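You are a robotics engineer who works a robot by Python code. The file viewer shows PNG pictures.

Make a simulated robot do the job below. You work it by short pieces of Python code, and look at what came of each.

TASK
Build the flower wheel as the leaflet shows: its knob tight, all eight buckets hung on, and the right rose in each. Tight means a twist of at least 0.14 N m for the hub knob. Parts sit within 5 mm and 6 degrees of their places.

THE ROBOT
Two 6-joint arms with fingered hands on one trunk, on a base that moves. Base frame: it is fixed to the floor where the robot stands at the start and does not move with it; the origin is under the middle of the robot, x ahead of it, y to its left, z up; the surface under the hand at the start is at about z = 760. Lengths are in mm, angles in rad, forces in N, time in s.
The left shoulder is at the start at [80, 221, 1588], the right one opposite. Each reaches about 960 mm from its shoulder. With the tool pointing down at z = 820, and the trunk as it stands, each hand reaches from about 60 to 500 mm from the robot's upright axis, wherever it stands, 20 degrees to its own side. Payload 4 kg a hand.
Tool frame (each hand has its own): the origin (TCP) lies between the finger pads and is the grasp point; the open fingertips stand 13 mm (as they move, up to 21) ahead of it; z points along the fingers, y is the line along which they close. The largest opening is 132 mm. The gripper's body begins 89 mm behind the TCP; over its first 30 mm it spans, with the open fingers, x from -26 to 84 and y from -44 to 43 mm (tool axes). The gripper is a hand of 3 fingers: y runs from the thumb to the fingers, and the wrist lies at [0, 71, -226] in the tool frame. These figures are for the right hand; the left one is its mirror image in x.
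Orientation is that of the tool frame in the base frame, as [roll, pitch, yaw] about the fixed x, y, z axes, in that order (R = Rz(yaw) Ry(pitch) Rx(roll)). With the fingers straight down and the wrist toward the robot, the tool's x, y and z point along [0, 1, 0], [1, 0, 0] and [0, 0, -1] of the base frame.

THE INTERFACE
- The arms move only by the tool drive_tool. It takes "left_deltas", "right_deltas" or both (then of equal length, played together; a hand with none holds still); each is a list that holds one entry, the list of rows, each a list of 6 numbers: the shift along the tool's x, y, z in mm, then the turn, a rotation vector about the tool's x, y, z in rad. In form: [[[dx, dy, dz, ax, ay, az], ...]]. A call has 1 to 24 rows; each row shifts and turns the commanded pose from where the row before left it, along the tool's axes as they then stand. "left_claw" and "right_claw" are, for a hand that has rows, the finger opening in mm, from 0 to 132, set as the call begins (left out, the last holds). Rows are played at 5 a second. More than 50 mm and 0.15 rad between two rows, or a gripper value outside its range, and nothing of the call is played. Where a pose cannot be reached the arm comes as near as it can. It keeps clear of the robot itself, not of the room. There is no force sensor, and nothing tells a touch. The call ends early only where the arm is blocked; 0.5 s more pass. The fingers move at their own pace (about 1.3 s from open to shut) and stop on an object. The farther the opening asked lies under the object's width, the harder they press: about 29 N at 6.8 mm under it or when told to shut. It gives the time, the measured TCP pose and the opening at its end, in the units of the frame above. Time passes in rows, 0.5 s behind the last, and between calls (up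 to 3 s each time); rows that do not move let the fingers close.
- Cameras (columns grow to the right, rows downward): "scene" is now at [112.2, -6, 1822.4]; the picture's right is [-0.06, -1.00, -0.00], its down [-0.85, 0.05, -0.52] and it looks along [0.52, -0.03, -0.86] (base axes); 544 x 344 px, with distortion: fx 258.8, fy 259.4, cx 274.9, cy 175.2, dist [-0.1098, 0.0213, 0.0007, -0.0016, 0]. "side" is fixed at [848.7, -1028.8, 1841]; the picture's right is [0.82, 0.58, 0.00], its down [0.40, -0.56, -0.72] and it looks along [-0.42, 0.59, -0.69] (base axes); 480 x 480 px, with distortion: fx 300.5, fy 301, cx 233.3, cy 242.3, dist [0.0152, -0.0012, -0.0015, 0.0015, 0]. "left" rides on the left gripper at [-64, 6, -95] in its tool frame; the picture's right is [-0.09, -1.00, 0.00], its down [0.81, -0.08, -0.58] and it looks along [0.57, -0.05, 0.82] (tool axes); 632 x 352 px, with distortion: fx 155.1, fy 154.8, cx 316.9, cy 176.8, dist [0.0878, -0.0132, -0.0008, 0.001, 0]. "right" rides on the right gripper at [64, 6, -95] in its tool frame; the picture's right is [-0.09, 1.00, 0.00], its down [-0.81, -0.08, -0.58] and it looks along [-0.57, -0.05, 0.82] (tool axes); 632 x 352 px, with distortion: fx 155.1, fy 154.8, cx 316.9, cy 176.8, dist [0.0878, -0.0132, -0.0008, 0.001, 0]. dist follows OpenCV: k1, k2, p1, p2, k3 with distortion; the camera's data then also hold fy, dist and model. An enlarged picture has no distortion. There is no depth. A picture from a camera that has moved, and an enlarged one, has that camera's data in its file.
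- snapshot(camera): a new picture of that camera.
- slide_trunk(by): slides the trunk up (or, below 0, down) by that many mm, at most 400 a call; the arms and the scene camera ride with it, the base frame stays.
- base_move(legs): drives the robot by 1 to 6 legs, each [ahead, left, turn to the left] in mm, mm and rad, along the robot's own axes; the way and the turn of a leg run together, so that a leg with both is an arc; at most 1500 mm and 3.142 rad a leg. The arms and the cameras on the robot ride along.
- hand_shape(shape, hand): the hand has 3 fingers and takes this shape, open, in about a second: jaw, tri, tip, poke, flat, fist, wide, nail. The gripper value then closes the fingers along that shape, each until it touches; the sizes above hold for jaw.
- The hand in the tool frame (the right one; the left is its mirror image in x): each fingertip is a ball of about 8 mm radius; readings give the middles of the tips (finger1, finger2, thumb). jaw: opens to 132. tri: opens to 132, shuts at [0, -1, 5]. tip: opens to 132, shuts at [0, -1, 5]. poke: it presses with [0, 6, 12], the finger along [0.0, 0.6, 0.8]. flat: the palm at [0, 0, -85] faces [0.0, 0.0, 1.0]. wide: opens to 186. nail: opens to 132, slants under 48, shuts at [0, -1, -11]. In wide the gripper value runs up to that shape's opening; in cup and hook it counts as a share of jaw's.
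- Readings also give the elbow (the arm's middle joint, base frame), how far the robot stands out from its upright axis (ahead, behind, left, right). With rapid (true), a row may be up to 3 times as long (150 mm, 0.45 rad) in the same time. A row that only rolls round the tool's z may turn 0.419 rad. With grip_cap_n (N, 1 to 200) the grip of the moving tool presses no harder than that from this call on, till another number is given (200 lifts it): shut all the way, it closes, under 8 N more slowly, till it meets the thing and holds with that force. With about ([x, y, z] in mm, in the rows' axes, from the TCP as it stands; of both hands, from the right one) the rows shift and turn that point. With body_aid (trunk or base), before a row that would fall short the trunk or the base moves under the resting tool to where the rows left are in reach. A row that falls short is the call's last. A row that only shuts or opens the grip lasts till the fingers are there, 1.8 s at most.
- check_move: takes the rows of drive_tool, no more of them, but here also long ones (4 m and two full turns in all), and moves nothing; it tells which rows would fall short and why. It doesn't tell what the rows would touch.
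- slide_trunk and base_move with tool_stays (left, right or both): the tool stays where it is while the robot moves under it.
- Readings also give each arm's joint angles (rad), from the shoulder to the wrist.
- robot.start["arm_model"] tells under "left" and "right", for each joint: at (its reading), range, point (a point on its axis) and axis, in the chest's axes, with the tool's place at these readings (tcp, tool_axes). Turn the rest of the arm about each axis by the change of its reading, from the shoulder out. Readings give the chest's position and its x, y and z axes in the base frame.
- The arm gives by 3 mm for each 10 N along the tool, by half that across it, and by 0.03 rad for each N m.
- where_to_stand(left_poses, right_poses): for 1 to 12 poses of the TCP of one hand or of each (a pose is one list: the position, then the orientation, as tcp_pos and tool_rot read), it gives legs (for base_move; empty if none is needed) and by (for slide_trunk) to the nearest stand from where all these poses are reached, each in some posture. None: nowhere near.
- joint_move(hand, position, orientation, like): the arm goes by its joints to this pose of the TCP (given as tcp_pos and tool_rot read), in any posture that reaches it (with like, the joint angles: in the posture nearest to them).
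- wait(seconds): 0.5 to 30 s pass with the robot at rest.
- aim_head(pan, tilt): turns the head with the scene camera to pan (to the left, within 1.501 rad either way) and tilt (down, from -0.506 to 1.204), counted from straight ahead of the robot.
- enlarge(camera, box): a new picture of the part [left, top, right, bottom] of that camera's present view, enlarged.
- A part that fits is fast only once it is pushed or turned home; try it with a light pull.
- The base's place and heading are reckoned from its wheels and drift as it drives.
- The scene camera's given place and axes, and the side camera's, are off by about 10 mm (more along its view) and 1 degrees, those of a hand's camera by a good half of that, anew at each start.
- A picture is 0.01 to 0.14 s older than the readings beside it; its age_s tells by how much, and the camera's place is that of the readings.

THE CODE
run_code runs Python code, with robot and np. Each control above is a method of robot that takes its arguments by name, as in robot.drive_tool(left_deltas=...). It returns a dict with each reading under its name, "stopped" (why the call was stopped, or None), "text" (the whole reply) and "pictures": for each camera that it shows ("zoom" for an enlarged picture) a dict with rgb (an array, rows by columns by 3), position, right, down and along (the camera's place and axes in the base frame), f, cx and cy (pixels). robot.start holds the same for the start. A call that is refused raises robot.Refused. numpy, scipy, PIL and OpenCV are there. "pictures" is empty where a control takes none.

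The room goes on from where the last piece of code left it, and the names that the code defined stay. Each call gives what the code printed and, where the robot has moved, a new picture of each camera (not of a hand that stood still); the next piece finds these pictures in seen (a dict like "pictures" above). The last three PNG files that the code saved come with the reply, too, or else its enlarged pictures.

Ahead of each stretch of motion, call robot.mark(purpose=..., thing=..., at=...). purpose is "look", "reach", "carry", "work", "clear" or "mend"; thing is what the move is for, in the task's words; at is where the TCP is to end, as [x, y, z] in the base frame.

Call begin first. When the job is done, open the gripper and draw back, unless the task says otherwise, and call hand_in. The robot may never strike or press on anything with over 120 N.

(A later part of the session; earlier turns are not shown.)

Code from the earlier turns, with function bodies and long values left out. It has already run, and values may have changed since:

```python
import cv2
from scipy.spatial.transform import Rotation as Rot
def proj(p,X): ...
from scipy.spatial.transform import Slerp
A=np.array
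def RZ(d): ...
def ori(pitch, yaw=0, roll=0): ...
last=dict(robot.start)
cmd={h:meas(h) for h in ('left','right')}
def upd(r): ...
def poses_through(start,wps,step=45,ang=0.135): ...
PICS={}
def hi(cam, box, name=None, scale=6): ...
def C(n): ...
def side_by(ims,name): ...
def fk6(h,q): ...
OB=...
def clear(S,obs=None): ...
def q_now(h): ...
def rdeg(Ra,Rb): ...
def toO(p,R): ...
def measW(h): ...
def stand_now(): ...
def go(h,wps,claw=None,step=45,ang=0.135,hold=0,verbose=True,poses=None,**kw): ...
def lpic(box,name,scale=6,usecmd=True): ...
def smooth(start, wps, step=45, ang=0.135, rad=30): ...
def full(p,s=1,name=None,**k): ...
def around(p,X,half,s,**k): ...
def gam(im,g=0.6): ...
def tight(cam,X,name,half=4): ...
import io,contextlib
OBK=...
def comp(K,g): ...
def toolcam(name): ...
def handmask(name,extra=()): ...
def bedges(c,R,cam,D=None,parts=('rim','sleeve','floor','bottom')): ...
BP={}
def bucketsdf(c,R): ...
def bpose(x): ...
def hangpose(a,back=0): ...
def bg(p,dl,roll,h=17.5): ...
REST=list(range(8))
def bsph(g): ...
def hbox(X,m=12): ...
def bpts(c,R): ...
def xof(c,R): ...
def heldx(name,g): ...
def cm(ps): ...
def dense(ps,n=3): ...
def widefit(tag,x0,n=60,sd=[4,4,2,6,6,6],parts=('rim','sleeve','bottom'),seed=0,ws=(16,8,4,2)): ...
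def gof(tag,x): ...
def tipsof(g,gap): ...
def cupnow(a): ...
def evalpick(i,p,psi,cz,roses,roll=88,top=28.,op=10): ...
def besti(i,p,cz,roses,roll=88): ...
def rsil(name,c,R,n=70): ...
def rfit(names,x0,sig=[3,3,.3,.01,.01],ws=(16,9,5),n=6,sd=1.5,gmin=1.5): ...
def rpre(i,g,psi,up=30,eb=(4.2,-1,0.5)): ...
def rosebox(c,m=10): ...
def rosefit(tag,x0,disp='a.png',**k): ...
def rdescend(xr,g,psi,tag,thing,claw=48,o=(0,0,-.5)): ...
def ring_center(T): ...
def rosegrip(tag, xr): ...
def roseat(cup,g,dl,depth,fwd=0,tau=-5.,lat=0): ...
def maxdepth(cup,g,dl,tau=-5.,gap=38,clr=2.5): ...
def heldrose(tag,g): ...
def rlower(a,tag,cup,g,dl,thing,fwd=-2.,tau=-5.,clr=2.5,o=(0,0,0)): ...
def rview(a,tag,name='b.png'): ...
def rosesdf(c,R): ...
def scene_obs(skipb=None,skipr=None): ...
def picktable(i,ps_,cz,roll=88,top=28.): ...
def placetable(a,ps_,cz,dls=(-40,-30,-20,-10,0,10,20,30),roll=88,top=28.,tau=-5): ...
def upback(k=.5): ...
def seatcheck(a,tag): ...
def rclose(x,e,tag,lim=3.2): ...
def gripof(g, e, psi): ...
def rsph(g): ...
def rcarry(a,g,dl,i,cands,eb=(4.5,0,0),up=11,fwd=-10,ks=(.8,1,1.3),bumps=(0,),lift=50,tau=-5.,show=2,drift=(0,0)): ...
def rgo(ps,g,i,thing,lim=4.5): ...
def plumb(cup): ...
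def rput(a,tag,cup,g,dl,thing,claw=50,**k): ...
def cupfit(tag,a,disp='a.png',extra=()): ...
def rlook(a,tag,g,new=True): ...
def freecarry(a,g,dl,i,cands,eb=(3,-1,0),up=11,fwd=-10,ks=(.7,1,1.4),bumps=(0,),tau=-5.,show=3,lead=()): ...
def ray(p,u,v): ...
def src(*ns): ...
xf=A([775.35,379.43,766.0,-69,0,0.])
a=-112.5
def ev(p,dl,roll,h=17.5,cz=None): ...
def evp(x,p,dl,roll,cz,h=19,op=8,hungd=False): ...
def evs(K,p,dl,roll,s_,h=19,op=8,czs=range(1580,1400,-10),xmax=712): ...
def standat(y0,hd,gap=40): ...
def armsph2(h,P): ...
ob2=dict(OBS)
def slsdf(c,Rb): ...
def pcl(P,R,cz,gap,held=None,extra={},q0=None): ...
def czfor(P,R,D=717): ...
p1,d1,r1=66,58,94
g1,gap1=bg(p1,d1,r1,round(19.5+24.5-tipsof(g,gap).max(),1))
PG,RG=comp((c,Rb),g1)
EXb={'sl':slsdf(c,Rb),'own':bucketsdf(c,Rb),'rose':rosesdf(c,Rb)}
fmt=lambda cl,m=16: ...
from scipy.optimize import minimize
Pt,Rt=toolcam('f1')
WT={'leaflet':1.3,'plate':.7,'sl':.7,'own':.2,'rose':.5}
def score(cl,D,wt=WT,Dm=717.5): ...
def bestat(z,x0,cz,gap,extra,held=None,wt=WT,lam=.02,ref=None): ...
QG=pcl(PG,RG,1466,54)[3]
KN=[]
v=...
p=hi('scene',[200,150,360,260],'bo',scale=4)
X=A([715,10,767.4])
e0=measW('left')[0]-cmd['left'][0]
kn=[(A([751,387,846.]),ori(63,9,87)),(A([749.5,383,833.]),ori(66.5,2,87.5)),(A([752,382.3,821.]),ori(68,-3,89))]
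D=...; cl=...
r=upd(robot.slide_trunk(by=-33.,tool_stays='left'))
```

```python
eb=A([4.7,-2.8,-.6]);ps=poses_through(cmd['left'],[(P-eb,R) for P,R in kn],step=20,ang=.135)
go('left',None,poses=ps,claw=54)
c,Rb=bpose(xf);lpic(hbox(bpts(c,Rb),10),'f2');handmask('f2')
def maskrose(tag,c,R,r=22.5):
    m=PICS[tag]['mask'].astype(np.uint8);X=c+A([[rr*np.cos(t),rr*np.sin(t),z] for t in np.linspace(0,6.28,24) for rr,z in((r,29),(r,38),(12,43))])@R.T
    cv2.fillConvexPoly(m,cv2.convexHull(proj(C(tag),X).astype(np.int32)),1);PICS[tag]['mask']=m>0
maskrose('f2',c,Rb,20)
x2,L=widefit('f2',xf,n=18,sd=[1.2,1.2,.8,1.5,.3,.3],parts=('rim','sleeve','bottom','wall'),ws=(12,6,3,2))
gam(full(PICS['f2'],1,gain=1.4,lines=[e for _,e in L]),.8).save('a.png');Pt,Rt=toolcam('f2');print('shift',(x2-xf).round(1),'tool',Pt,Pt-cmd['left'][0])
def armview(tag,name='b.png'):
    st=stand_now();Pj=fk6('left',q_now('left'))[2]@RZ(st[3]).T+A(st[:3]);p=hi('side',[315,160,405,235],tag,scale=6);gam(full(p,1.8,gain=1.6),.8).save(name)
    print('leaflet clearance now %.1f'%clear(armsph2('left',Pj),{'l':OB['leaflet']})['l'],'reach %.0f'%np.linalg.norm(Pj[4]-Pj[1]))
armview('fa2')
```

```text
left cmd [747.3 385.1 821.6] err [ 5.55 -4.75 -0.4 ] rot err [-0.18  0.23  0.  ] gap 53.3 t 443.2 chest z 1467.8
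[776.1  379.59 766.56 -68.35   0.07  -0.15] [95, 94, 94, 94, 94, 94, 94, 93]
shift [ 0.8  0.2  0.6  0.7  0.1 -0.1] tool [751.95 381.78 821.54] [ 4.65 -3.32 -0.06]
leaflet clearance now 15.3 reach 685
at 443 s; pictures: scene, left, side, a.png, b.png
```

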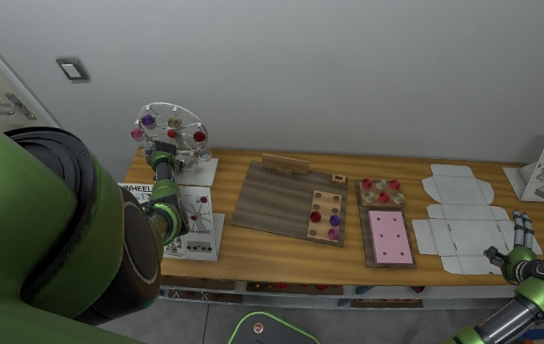

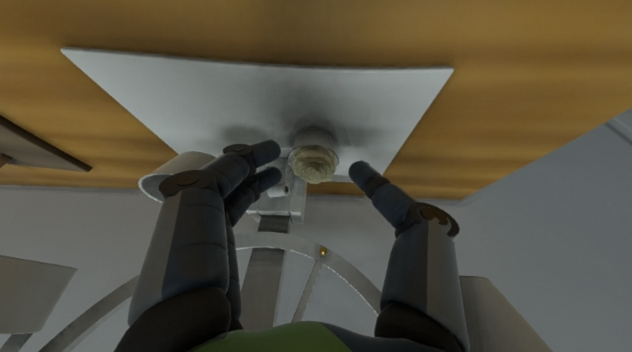

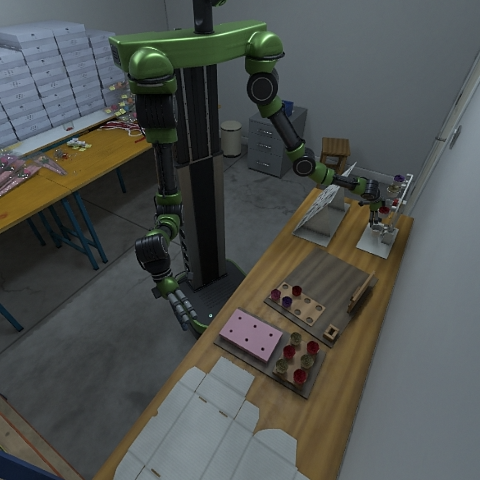

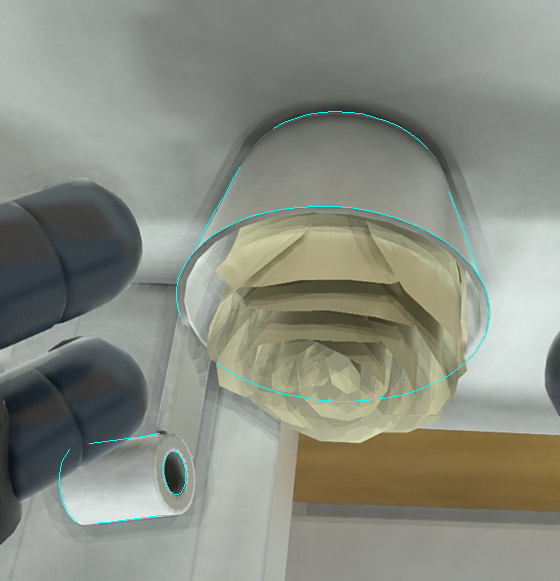

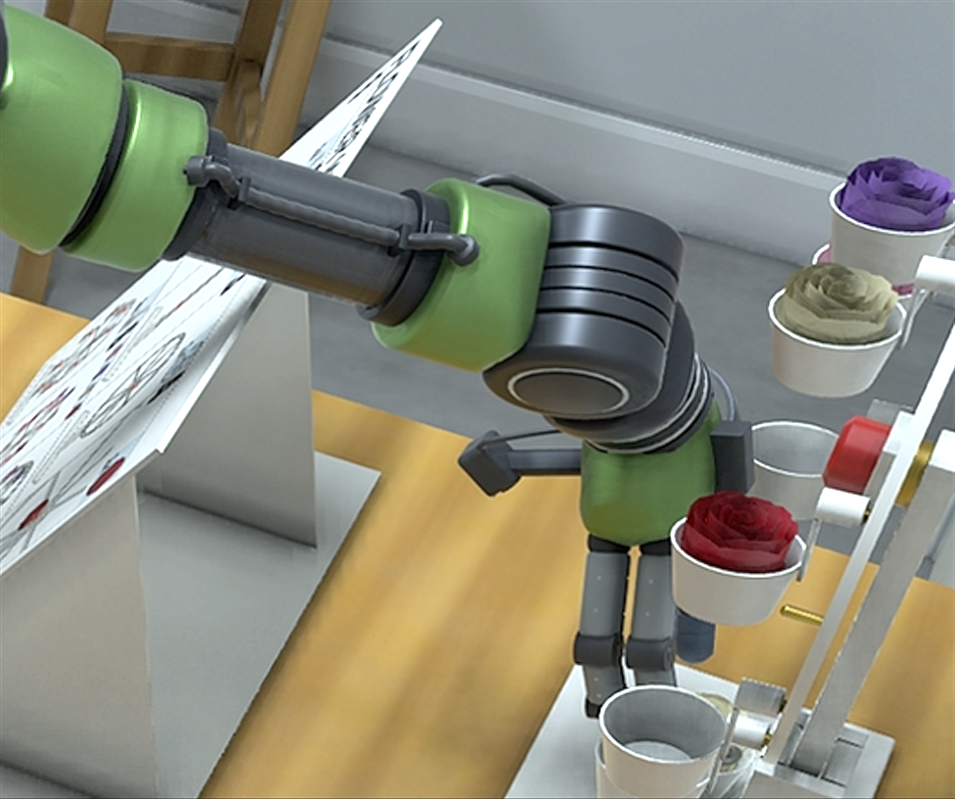

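```python
eb=Pt-cmd['left'][0];x2[4:]=0;c,Rb=bpose(x2);EXb={'sl':slsdf(c,Rb),'own':bucketsdf(c,Rb),'rose':rosesdf(c,Rb)};sh=(x2-xf)[:3]
PG,RG=comp((c,Rb),g1);PG=PG+[0,0,-.7]
kn=[(A([762.5,381.7,808.])+sh,ori(67.8,-7,92)),(A([770,381.2,799.])+sh,ori(67.3,-8.6,94)),(PG,RG)]
for P,R in dense([(Pt,Rt)]+kn,2):
    cl,D,e,q=pcl(P,R,1467.8,54,extra=EXb);print(round(D),fmt(cl,16))
ps=[(P-eb,R) for P,R in kn];t=cm(ps);assert 'every row' in t
robot.mark(purpose='mend',thing='bucket',at=[float(v) for v in ps[-1][0]])
go('left',None,poses=ps)
lpic(hbox(bpts(c,Rb),14),'f3');handmask('f3');maskrose('f3',c,Rb,20)
x3,L=widefit('f3',x2,n=18,sd=[1.2,1.2,.8,1.5,.3,.3],parts=('rim','sleeve','bottom','wall'),ws=(12,6,3,2))
gam(full(PICS['f3'],1,gain=1.4,lines=[e for _,e in L]),.8).save('a.png');gg=gof('f3',x3);print('shift',(x3-x2).round(1),'tool-ideal',(gg[0]-g1[0]).round(1));armview('fa3')
```

```text
695 {'leaflet': 13, 'h-67.5': 10, 'h-157.5': 8, 'sl': 7, 'own': 7, 'rose': 8}
701 {'leaflet': 12, 'h-67.5': 9, 'h-157.5': 8, 'sl': 7, 'own': 5, 'rose': 6}
706 {'leaflet': 12, 'h-67.5': 8, 'h-157.5': 8, 'sl': 7, 'own': 3, 'rose': 6}
711 {'leaflet': 13, 'h-67.5': 8, 'h-157.5': 7, 'sl': 7, 'own': 2, 'rose': 6}
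715 {'leaflet': 15, 'plate': 12, 'h-67.5': 7, 'h-157.5': 7, 'sl': 8, 'own': 1, 'rose': 7}
719 {'plate': 7, 'h-67.5': 6, 'h-157.5': 7, 'sl': 8, 'own': 1, 'rose': 6}
every row is in reach
left fingertips at the last pose, as now bent (base frame): [[758.0, 353.0, 780.0], [779.0, 347.0, 789.0], [785.0, 419.0, 787.0]]
left cmd [772.5  383.6  790.98] err [ 6.15 -4.09 -2.98] rot err [-0.02 -0.18  0.23] gap 53.3 t 444.4 chest z 1467.8
[775.7  380.4  766.88 -67.53  -0.03  -0.02] [92, 92, 91, 91, 91, 91, 91, 91]
tips r,az,z [[34.6, -49.0, 12.6], [37.7, -14.3, 21.6], [36.7, 139.7, 19.8]]
shift [-0.4  0.8  0.3  0.8 -0.  -0. ] tool-ideal [ 0.7  0.1 -2.5]
leaflet clearance now 16.3 reach 717
at 444 s; pictures: scene, left, side, a.png, b.png
```

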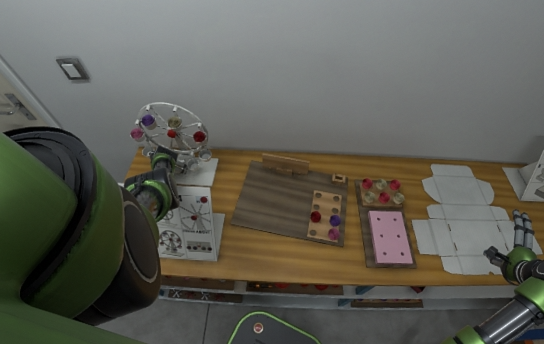

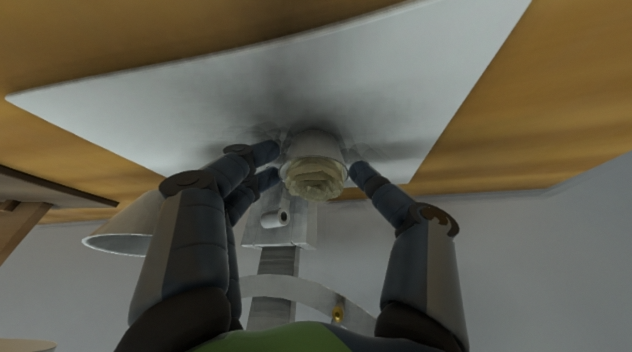

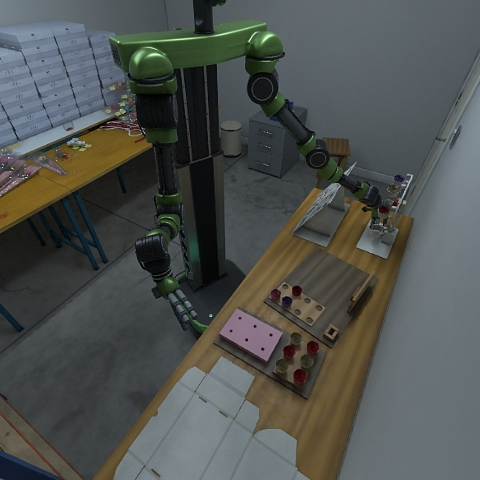

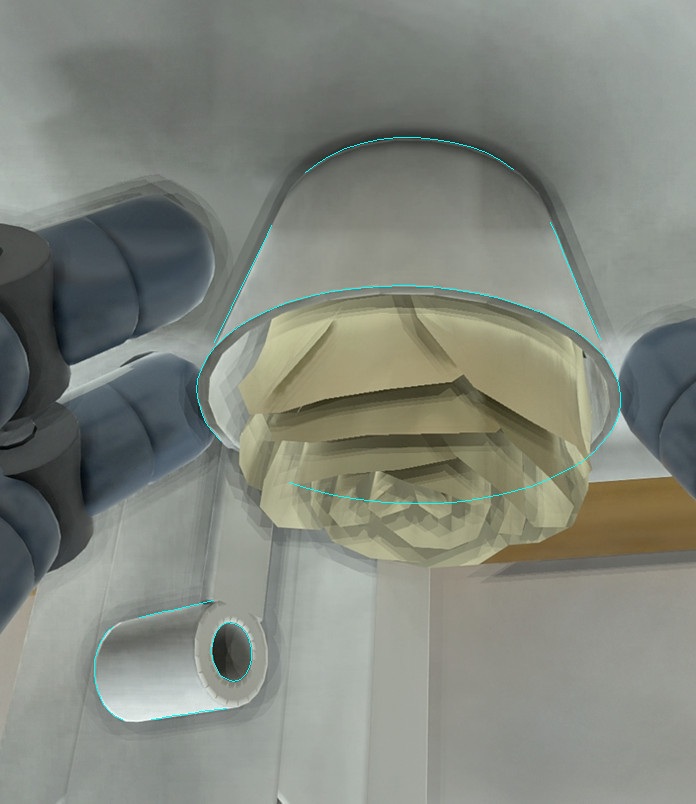

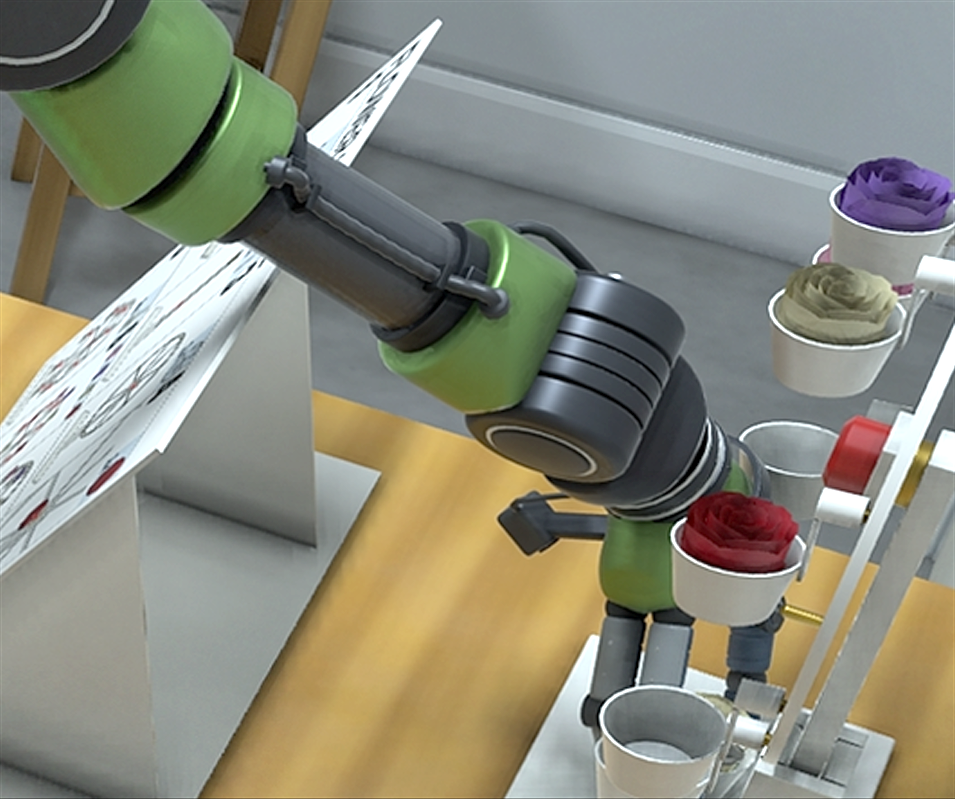

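```python
go('left',None,poses=[cmd['left']],claw=30,grip_cap_n=8)
c,Rb=bpose(x3);lpic(hbox(bpts(c,Rb),14),'f4');handmask('f4');maskrose('f4',c,Rb,20)
x4,L=widefit('f4',x3,n=30,sd=[1.2,1.2,.8,3,2,2],parts=('rim','sleeve','bottom','wall'),ws=(12,6,3,2))
gam(full(PICS['f4'],1,gain=1.4,lines=[e for _,e in L]),.8).save('a.png');gF=gof('f4',x4);print('shift',(x4-x3).round(1),'tool-ideal',(gF[0]-g1[0]).round(1),rdeg(gF[1],g1[1]),last['left_fingertips'])
```

```text
left cmd [772.5  383.6  790.98] err [ 4.15 -3.97 -1.88] rot err [-0.02 -0.18  0.35] gap 40.2 t 446.4 chest z 1467.8
[770.87 382.75 768.72 -56.54   1.12   1.68] [82, 82, 80, 68, 68, 68, 68, 68]
tips r,az,z [[27.5, -55.7, 12.2], [33.6, -14.4, 21.6], [28.6, 119.3, 18.8]]
shift [-4.8  2.4  1.8 11.   1.1  1.7] tool-ideal [ 4.5  2.3 -3.6] [ -1.49  -1.42 -11.53] [[-12.6, 26.9, 4.8], [11.6, 28.0, 5.2], [0.1, -28.1, 2.7]]
at 446 s; pictures: scene, left, side, a.png
```

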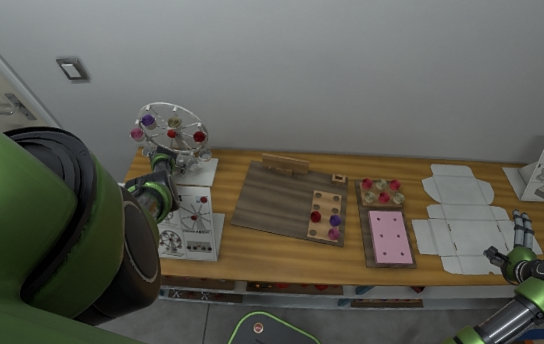

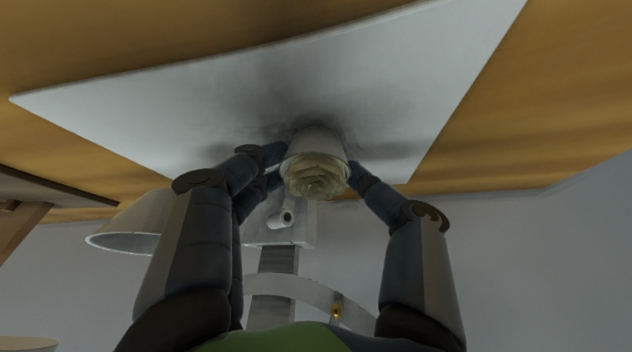

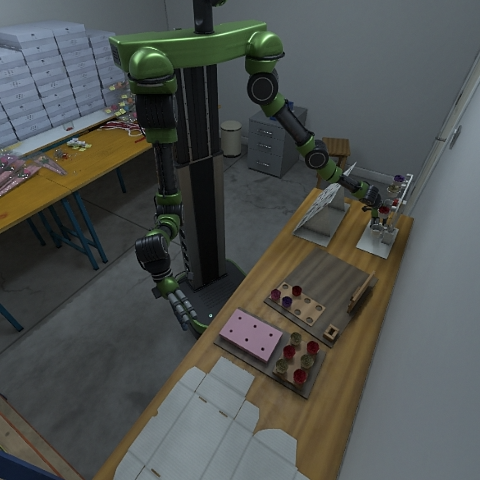

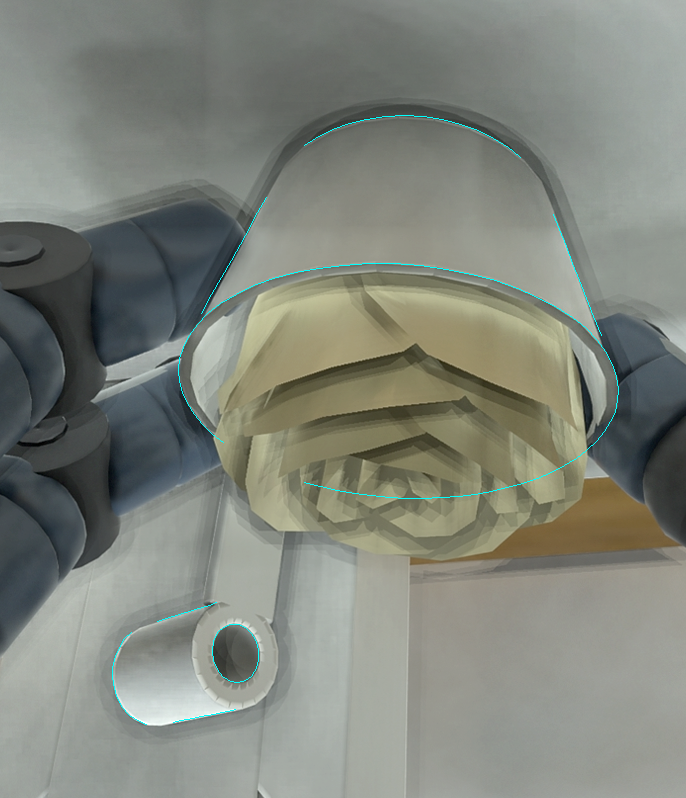

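```python
c,Rb=bpose(x4);lpic(hbox(bpts(*bpose(x3)),14),'f5');handmask('f5');maskrose('f5',c,Rb,20)
x5,L=widefit('f5',x4,n=18,sd=[.6,.6,.6,1.5,1,1],parts=('rim','sleeve','bottom','wall'),ws=(10,5,3,2));gF=gof('f5',x5);print(PICS['f5']['t'],(x5-x4).round(2))
gam(full(PICS['f5'],1,gain=1.4,lines=[e for _,e in L]),.8).save('a.png')
Pt,Rt=toolcam('f5');HB=bsph(gF);QG=q_now('left');WT2={'leaflet':1.2,'Hplate':.8}
v=A([Pt[0],Pt[1],p1,d1-69,r1]);KN=[]
for z in(796,806,818,832,848,866,886):
    v=bestat(z,v,1467.8,41,{},held=HB,wt=WT2,lam=.012);KN.append((z,v))
```

```text
[770.88 382.75 768.73 -56.53   1.11   1.7 ] [83, 82, 82, 82, 82, 82, 81, 81]
tips r,az,z [[27.5, -55.7, 12.2], [33.6, -14.4, 21.5], [28.6, 119.3, 18.8]]
446.4 [ 0.01  0.    0.01  0.01 -0.01  0.01]
796 [772.7 384.   64.   -5.5  87.3] 714 {'leaflet': 14, 'plate': 14, 'h-67.5': 11, 'h-157.5': 11, 'Hplate': 9}
806 [772.1 382.6  64.   -3.6  86.4] 707 {'leaflet': 14, 'plate': 14, 'h-67.5': 12, 'h-157.5': 12, 'Hwheel': 14, 'Hplate': 13}
818 [765.4 382.8  64.1  -0.6  85.4] 696 {'leaflet': 14, 'h-67.5': 15, 'h-157.5': 12, 'Hwheel': 12}
832 [764.  380.9  61.6   3.2  83.2] 684 {'leaflet': 15, 'h-67.5': 13, 'h-157.5': 12, 'Hwheel': 12}
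848 [762.9 379.8  60.6   4.7  82. ] 673 {'wheel': 15, 'h-157.5': 12}
866 [757.6 375.3  62.5   5.4  83.4] 659 {'h-157.5': 12, 'Hwheel': 12}
886 [757.6 375.3  62.6   5.4  83.4] 647 {'h-157.5': 12, 'Hwheel': 16}
at 446 s; pictures: a.png
```

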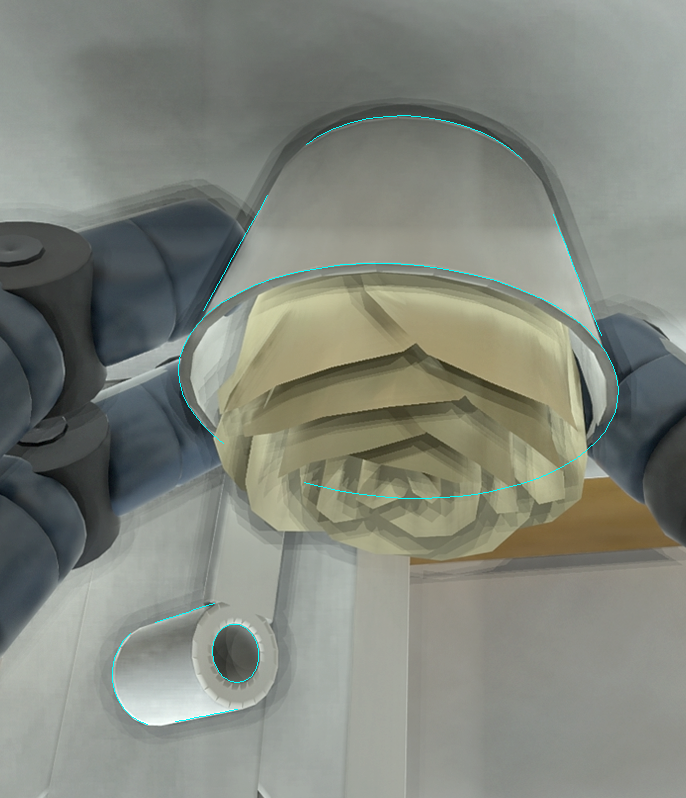

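```python
eb=Pt-cmd['left'][0];print(eb)
kn=[(A([775.3,381.2,793.]),ori(65.5,-9,92)),(A([773,382.8,798.]),ori(65,-5.5,90))]
for P,R in kn: cl,D,e,q=pcl(P,R,1467.8,41,held=HB);print(round(D),fmt(cl,16))
ps=[(P-A([4.7,-3.3,-1.5]),R) for P,R in kn]
robot.mark(purpose='mend',thing='bucket',at=[float(v) for v in ps[-1][0]]);go('left',None,poses=ps)
def heldlook(tag,g,disp='a.png',n=18):
    R=cmd['left'][1]@g[1].T;c=measW('left')[0]-R@g[0];lpic(hbox(bpts(c,R),14),tag);handmask(tag);x0=heldx(tag,g);maskrose(tag,*bpose(x0),20)
    x,L=widefit(tag,x0,n=n,sd=[1,1,1,2.5,2,2],parts=('rim','sleeve','bottom','wall'),ws=(12,6,3,2));gam(full(PICS[tag],1,gain=1.4,lines=[e for _,e in L]),.8).save(disp)
    g2=gof(tag,x);print('in-hand shift',(g2[0]-g[0]).round(2),rdeg(g2[1],g[1]));return x,g2
x6,gF2=heldlook('f6',gF)
```

```text
[ 3.38 -3.11 -0.82]
717 {'leaflet': 15, 'plate': 10, 'h-67.5': 9, 'h-157.5': 8, 'Hplate': 6}
713 {'leaflet': 14, 'plate': 15, 'h-67.5': 10, 'h-157.5': 10, 'Hplate': 10}
left cmd [768.3 386.1 799.5] err [ 4.16 -3.45  0.4 ] rot err [-0.14 -0.08 -0.07] gap 40.1 t 447.3 chest z 1467.8
[767.18 384.55 778.75 -48.35  -0.78   1.13] [78, 77, 77, 76, 76, 76, 76, 76]
tips r,az,z [[27.6, -55.7, 12.1], [33.7, -14.4, 21.5], [28.6, 119.2, 18.8]]
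in-hand shift [ 0.03  0.   -0.03] [ 0.01 -0.04 -0.01]
at 447 s; pictures: scene, left, side, a.png
```

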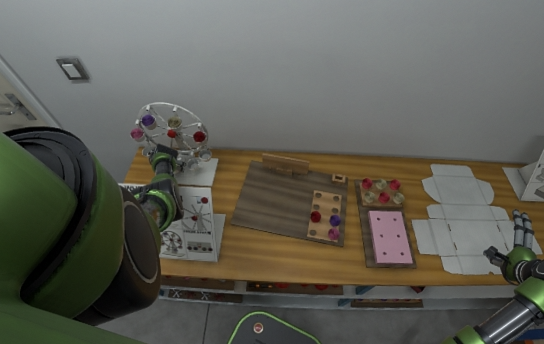

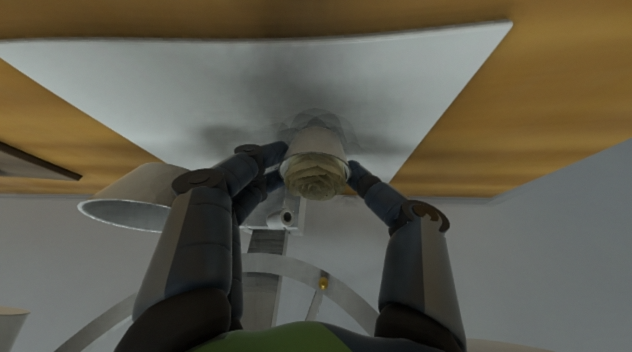

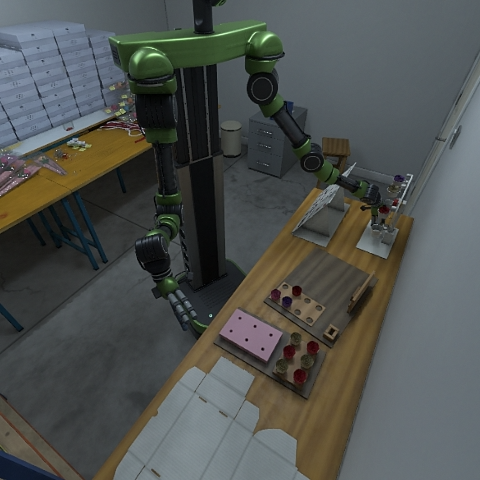

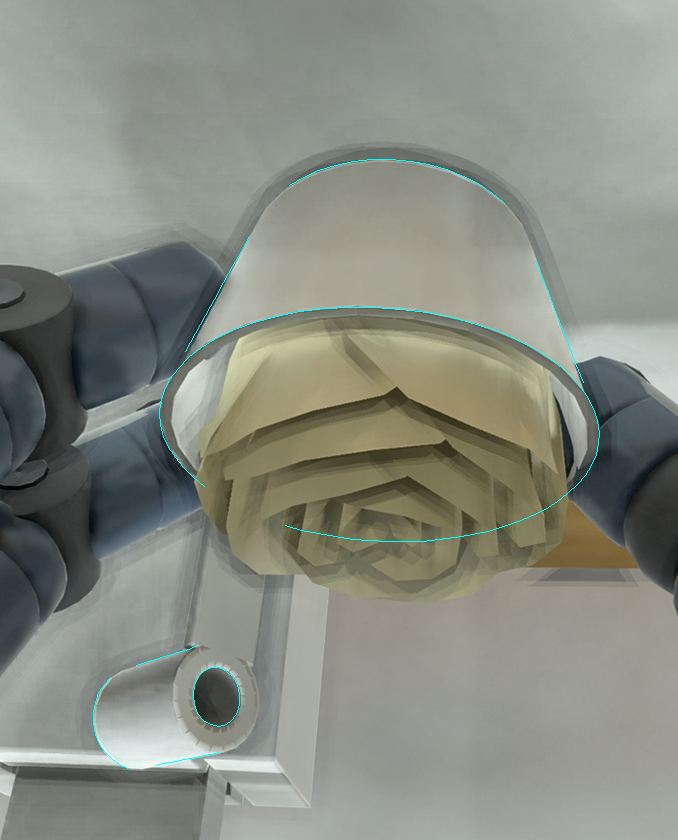

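```python
gF=gF2;HB=bsph(gF);ob2['rack']=OBK['rack'];ob2['board']=lambda X:X[:,2]-767.4+1000*(X[:,1]>90)
XB=A([712,10,767.4,-34,0,0.]);PE,RE=comp(bpose(XB),gF);print(PE,xof(PE,RE))
def pathcl(ps,cz,gap,held=None,extra={},lim=40):
    m={};q=q_now('left');Dm=0;em=0;q5=[9,-9]
    for i,(P,R) in enumerate(ps):
        cl,D,e,q=pcl(P,R,cz,gap,held=held,extra=extra,q0=q);Dm=max(Dm,D);em=max(em,e);q5=[min(q5[0],q[4]),max(q5[1],q[4])]
        for k,v in cl.items():
            if v<m.get(k,(1e9,))[0]: m[k]=(round(v,1),i)
    return {k:v for k,v in m.items() if v[0]<lim},round(Dm),round(em,1),np.round(q5,2)
Pt,Rt=toolcam('f6');res=[]
for z1 in(880,905):
  for x1 in(722,732):
    for z2 in(890,920):
      for x2_ in(700,710,720):
        w=[(A([769,383,810.]),ori(64.5,-2.5,88)),(A([762,382,832.]),ori(63,3,86)),(A([752,376,862.]),ori(63.5,6,87)),(A([x1,340,z1+0.]),ori(64,9,89)),(A([x2_,235,z2+0.]),ori(64.5,11,91)),(A([710,90,865.]),RE),(PE+[0,8,34],RE)]
        ps=smooth((Pt,Rt),w,42,.135,30);m,D,e,q5=pathcl(dense(ps,2)[4:],1467.8,41,held=HB)
        res.append((min(v[0]/(1.3 if k=='leaflet' else 1) for k,v in m.items()),z1,x1,z2,x2_,m,D,e,q5,ps))
res.sort(key=lambda t:-t[0])
for r in res[:4]: print(*r[:-1],len(r[-1]))
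```

```text
[717.52  10.57 788.8 ] [717.52  10.57 788.8    9.   -23.79 179.52]
13.461538461538462 905 722 890 700 {'leaflet': (17.5, 7), 'leafstand': (18.3, 7), 'h-67.5': (37.5, 0), 'h-22.5': (13.6, 4), 'board': (37.8, 17), 'Hh-67.5': (39.0, 0), 'Hh-22.5': (13.9, 6), 'Hboard': (34.0, 17)} 638 0.0 [-1.47 -1.09] 12
12.4 880 722 890 700 {'leaflet': (17.2, 7), 'leafstand': (18.8, 7), 'wheel': (39.4, 0), 'h-67.5': (24.7, 0), 'h-22.5': (13.3, 4), 'board': (37.8, 17), 'Hh-67.5': (27.0, 0), 'Hh-22.5': (12.4, 5), 'Hboard': (34.0, 17)} 638 0.0 [-1.47 -1.07] 12
11.5 880 722 920 700 {'leaflet': (25.5, 0), 'leafstand': (33.4, 1), 'h-67.5': (27.9, 0), 'h-22.5': (11.5, 4), 'h22.5': (37.7, 4), 'board': (37.8, 17), 'Hh-67.5': (28.6, 0), 'Hh-22.5': (18.5, 6), 'Hh22.5': (34.0, 5), 'Hboard': (34.0, 17)} 638 0.0 [-1.47 -1.08] 12
11.4 905 722 920 700 {'leaflet': (33.9, 0), 'h-67.5': (34.6, 0), 'h-22.5': (11.4, 6), 'h22.5': (34.0, 5), 'board': (37.8, 19), 'Hh-67.5': (38.0, 0), 'Hh-22.5': (18.0, 8), 'Hh22.5': (32.1, 6), 'Hboard': (34.0, 19)} 638 0.0 [-1.47 -1.07] 13
at 447 s; pictures: none, as the robot has not moved
```

```python
res=[];w0=[(A([769,383,810.]),ori(64.5,-2.5,88)),(A([762,382,832.]),ori(63,3,86)),(A([749,377,860.]),ori(63.5,6,87))]
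print(pathcl(dense([(Pt,Rt)]+w0,3),1467.8,41,held=HB))
for z1 in(900,):
  for x1 in(705,715):
    for z2 in(900,915):
      for x2_ in(688,696):
       for y2 in(215,170):
        w=[(A([x1,345,z1+0.]),ori(64,9,89)),(A([x2_,y2,z2+0.]),ori(65,11,91)),(A([708,60,865.]),RE),(PE+[0,5,30],RE)]
        ps=smooth(w0[-1],w,40,.135,30);m,D,e,q5=pathcl(dense([w0[-1]]+ps,2)[1:],1467.8,41,held=HB)
        res.append((min(v[0]/(1.2 if k=='leaflet' else 1) for k,v in m.items()),z1,x1,z2,x2_,y2,m,D,e,q5,ps))
res.sort(key=lambda t:-t[0])
for r in res[:4]: print(*r[:-1],len(r[-1]))
```

```text
({'leaflet': (12.6, 1), 'wheel': (23.8, 5), 'plate': (16.7, 0), 'post': (26.6, 0), 'h-67.5': (11.8, 0), 'h-157.5': (9.5, 5), 'h67.5': (29.7, 8), 'Hwheel': (11.8, 3), 'Hplate': (13.2, 0), 'Hpost': (21.1, 0), 'Hh-67.5': (36.5, 6)}, 708, np.float64(0.0), array([-0.95, -0.58]))
21.916666666666668 900 705 900 688 215 {'leaflet': (26.3, 9), 'leafstand': (26.0, 8), 'h-67.5': (38.9, 0), 'h-22.5': (22.4, 6), 'board': (33.8, 20), 'Hh-22.5': (27.9, 7), 'Hboard': (30.0, 20)} 642 0.0 [-1.5  -1.06] 11
21.6 900 705 915 688 215 {'leaflet': (28.0, 0), 'leafstand': (33.5, 2), 'h-67.5': (39.1, 0), 'h-22.5': (21.6, 6), 'board': (33.8, 20), 'Hh-22.5': (29.8, 8), 'Hboard': (30.0, 20)} 642 0.0 [-1.51 -1.06] 11
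19.7 900 705 900 688 170 {'leaflet': (28.0, 0), 'leafstand': (27.2, 8), 'h-67.5': (38.9, 0), 'h-22.5': (19.7, 6), 'board': (33.8, 20), 'Hh-22.5': (25.6, 7), 'Hboard': (30.0, 20)} 642 0.0 [-1.51 -1.06] 11
19.4 900 715 900 688 215 {'leaflet': (26.4, 9), 'leafstand': (25.9, 8), 'h-67.5': (37.3, 0), 'h-22.5': (19.4, 6), 'board': (33.8, 20), 'Hh-22.5': (26.1, 7), 'Hboard': (30.0, 20)} 642 0.0 [-1.5  -1.07] 11
at 447 s; pictures: none, as the robot has not moved
```

```python
eb=A([4.5,-3,-.3]);ps=[(P-eb,R) for P,R in w0+res[0][-1]+[(PE+[0,0,14],RE),(PE+[0,0,6],RE)]]
t=cm(ps);assert 'every row' in t
robot.mark(purpose='mend',thing='bucket',at=[float(v) for v in ps[-1][0]]);go('left',None,poses=ps)
x7,gF=heldlook('f7',gF);tight('side',x7[:3]+[0,0,20],'f7d');tight('scene',x7[:3]+[0,0,20],'f7s')
with contextlib.redirect_stdout(io.StringIO()): side_by([gam(around(nm,x7[:3]+[0,0,20],hh,300/hh,gain=1.4,lines=bedges(*bpose(x7),C(nm)['position'],parts=('rim','sleeve','bottom'))),.85) for nm,hh in(('f7d',130),('f7s',150))],'b.png')
print(measW('left')[0]-toolcam('f7')[0])
```

```text
every row is in reach
left fingertips at the last pose, as now bent (base frame): [[712.0, -14.0, 785.0], [734.0, -12.0, 795.0], [714.0, 42.0, 791.0]]
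left cmd [713.02  13.57 795.1 ] err [ 4.82 -4.15  3.4 ] rot err [0.04 0.02 0.01] gap 40.0 t 451.8 chest z 1466.8
[711.56  10.62 776.67 -33.28   0.38   0.3 ] [80, 80, 80, 80, 79, 79, 79, 79]
tips r,az,z [[27.6, -56.5, 12.2], [33.6, -15.1, 21.6], [28.6, 118.7, 18.4]]
in-hand shift [-0.06 -0.07 -0.16] [-0.27 -0.38 -0.7 ]
[ 0.8  -1.65  0.6 ]
at 452 s; pictures: scene, left, side, a.png, b.png
```

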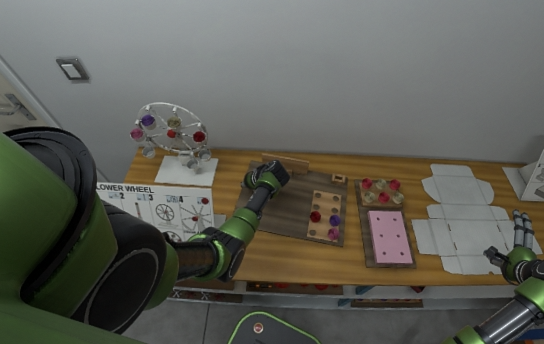

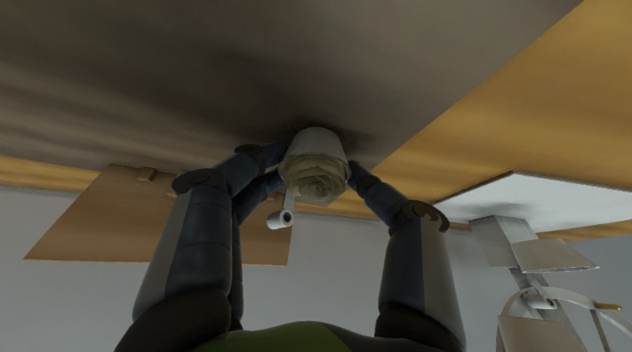

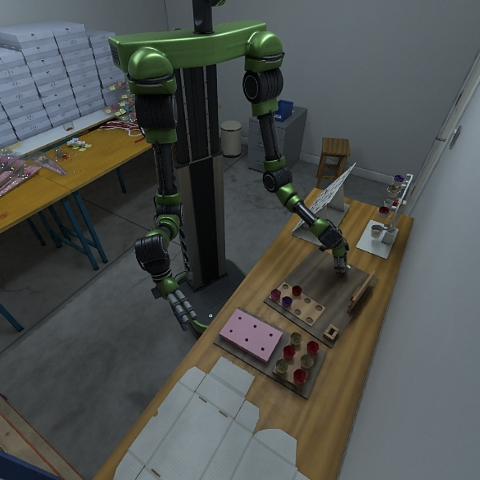

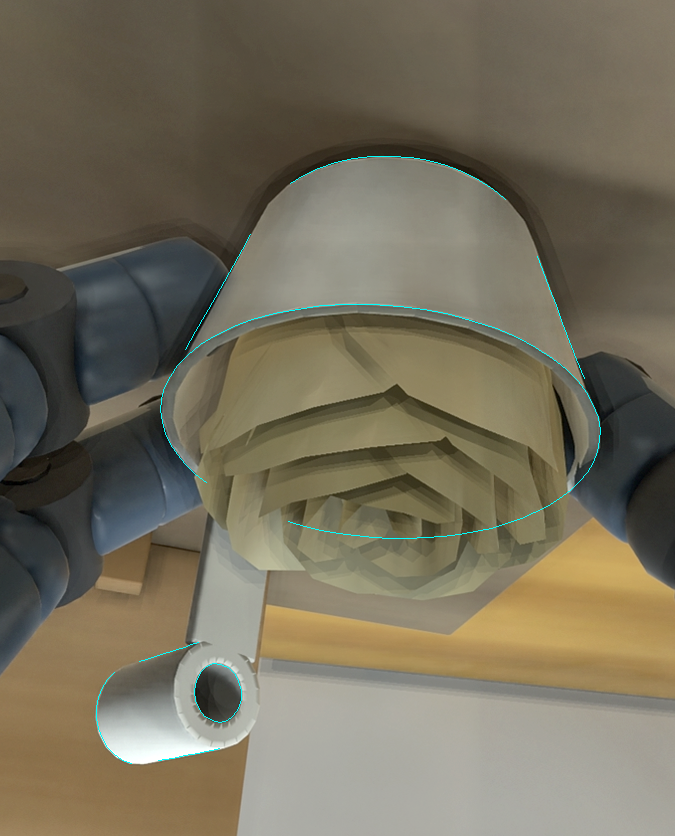

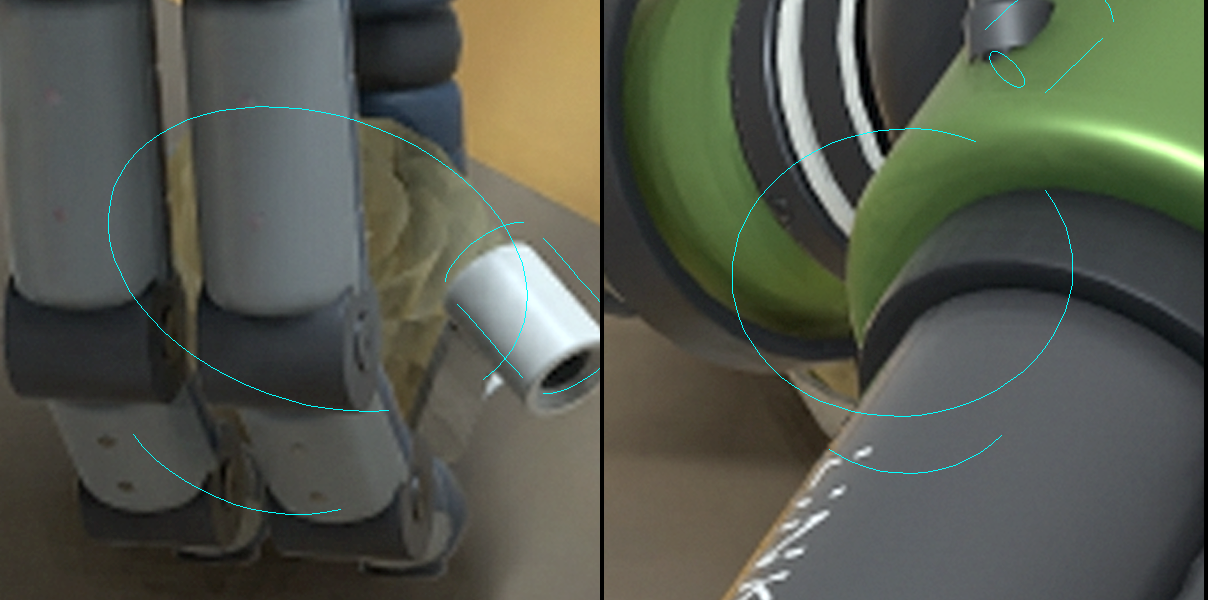

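```python
P,R=cmd['left'];ps=[(P-[0,0,5],R),(P-[0,0,8],R)]
robot.mark(purpose='mend',thing='bucket',at=[float(v) for v in ps[-1][0]]);go('left',None,poses=ps)
x8,g8=heldlook('f8',gF)
```

```text
left cmd [713.02  13.57 787.1 ] err [ 6.12 -4.16  2.5 ] rot err [ 0.06 -0.1   0.01] gap 40.1 t 452.5 chest z 1467.1
[712.31  10.42 768.15 -33.36   0.06   0.06] [79, 79, 64, 64, 64, 64, 63, 63]
tips r,az,z [[27.7, -56.3, 11.5], [33.8, -15.2, 21.0], [28.4, 118.6, 18.1]]
in-hand shift [ 0.17 -0.13 -0.48] [0.31 0.23 0.11]
at 453 s; pictures: scene, left, side, a.png
```

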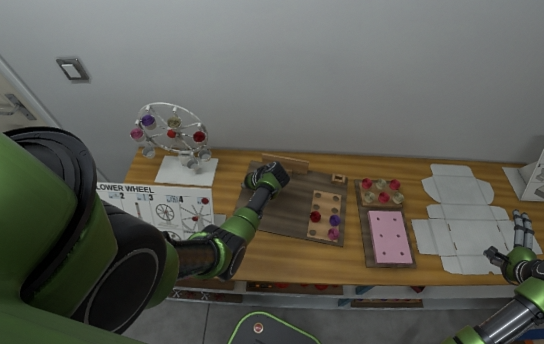

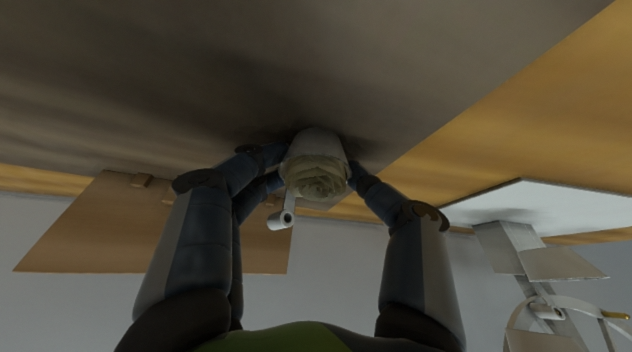

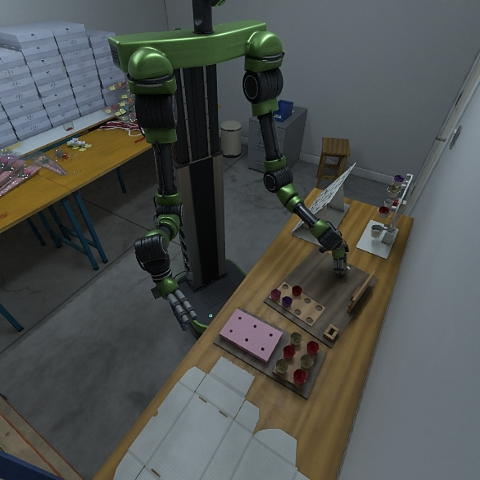

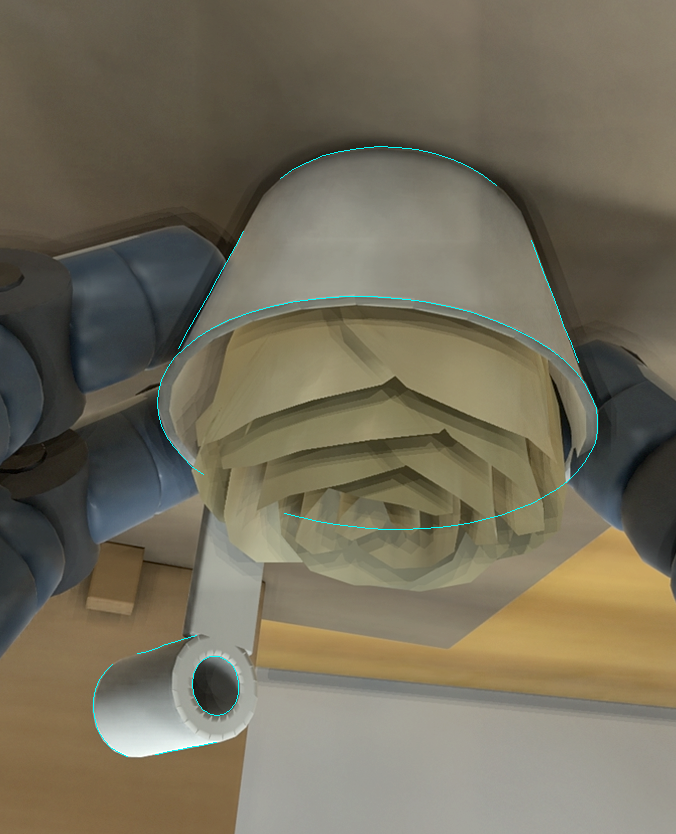

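```python
g2,gap2=bg(60.5,17,90,18.);print(gap2,tipsof(g2,gap2))
x8[4:]=0;c,Rb=bpose(x8);Pt,Rt=toolcam('f8');eb=Pt-cmd['left'][0];P2,R2=comp((c,Rb),g2);EXb={'sl':slsdf(c,Rb),'own':bucketsdf(c,Rb),'rose':rosesdf(c,Rb)}
sl_=Slerp([0,1],Rot.from_matrix([Rt,R2]));kn=[(Pt+(P2-Pt)*min(1,t*2.5),sl_(t).as_matrix()) for t in(.22,.48,.74,1)]
print(pathcl(dense([(Pt,Rt)]+kn,2),1467,56,extra=EXb))
ps=[cmd['left']]+[(P-eb,R) for P,R in kn]
robot.mark(purpose='mend',thing='bucket',at=[float(v) for v in ps[-1][0]])
go('left',None,poses=ps[:1],claw=56);go('left',None,poses=ps[1:])
lpic(hbox(bpts(c,Rb),14),'f9');handmask('f9');maskrose('f9',c,Rb,20)
x9,L=widefit('f9',x8,n=24,sd=[1.2,1.2,.8,2.5,.3,.3],parts=('rim','sleeve','bottom','wall'),ws=(12,6,3,2))
gam(full(PICS['f9'],1,gain=1.4,lines=[e for _,e in L]),.8).save('a.png');gg=gof('f9',x9);print('shift',(x9-x8).round(1),'tool-ideal',(gg[0]-g2[0]).round(1),rdeg(gg[1],g2[1]))
```

```text
43.54992326383389 [11.22 23.04 18.  ]
({'board': (3.6, 7), 'sl': (15.5, 0), 'own': (4.8, 7), 'rose': (6.7, 7)}, 658, np.float64(0.0), array([-1.36, -0.99]))
left cmd [713.02  13.57 787.1 ] err [ 5.92 -3.55  1.  ] rot err [0.04 0.02 0.01] gap 56.8 t 453.7 chest z 1467.0
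left cmd [709.28  13.47 787.83] err [ 7.55 -5.24  1.47] rot err [-0.48 -0.11  0.06] gap 56.3 t 455.1 chest z 1467.0
[711.38  11.36 768.54 -33.44  -0.15  -0.06] [90, 88, 82, 72, 72, 72, 71, 71]
tips r,az,z [[37.9, -80.0, 10.1], [40.1, -48.4, 21.7], [37.5, 97.3, 17.2]]
shift [-0.9  0.9  0.4 -0.1 -0.2 -0.1] tool-ideal [ 2.7 -0.6 -1.1] [-0.28 -0.19  0.23]
at 455 s; pictures: scene, left, side, a.png
```

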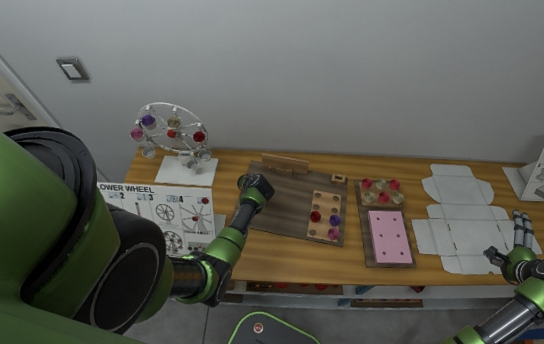

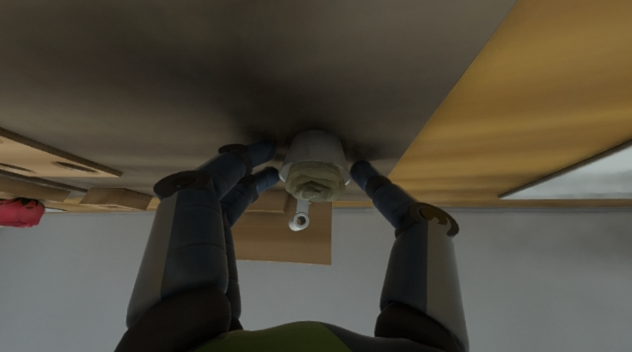

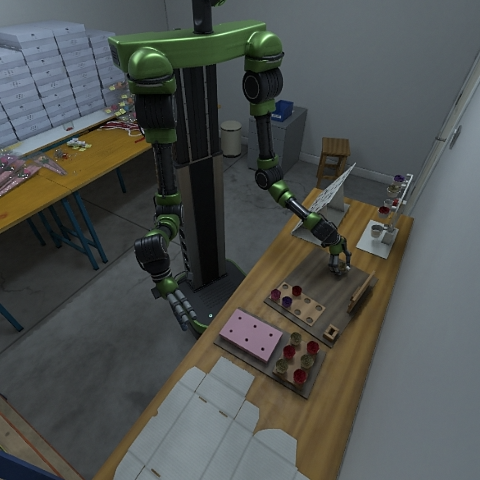

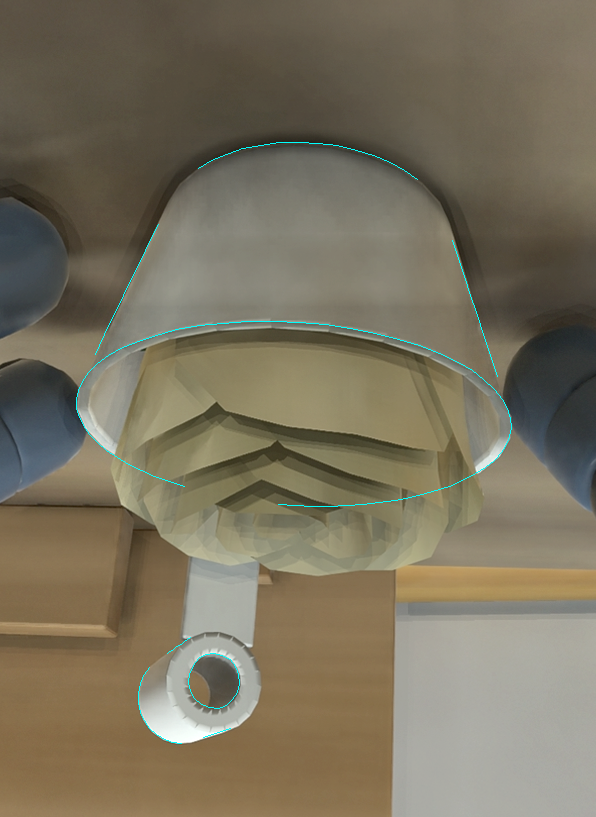

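```python
P,R=cmd['left'];P=P-Rb@(gg[0]-g2[0])+[0,0,.3]-Rb@[.3,0,0]
go('left',None,poses=[(P,R)]);go('left',None,poses=[(P,R)],claw=30,grip_cap_n=8)
x10,gH=heldlook('f10',g2,n=30);print('moved',(x10-x9).round(1))
```

```text
left cmd [707.11  15.58 789.25] err [ 6.43 -5.54  0.15] rot err [-0.21 -0.07  0.03] gap 54.7 t 455.8 chest z 1466.9
left cmd [707.11  15.58 789.25] err [ 6.13 -5.33 -0.15] rot err [ 0.02 -0.01  0.14] gap 39.9 t 456.7 chest z 1467.0
[709.08  12.47 771.26 -27.55  -0.82   2.32] [60, 60, 59, 59, 59, 59, 57, 56]
tips r,az,z [[27.4, -89.2, 8.7], [31.3, -46.0, 20.3], [29.0, 90.8, 14.6]]
in-hand shift [ 1.71  0.75 -3.24] [-2.4   0.64 -5.67]
moved [-2.3  1.1  2.7  5.9 -0.7  2.4]
at 457 s; pictures: scene, left, side, a.png
```

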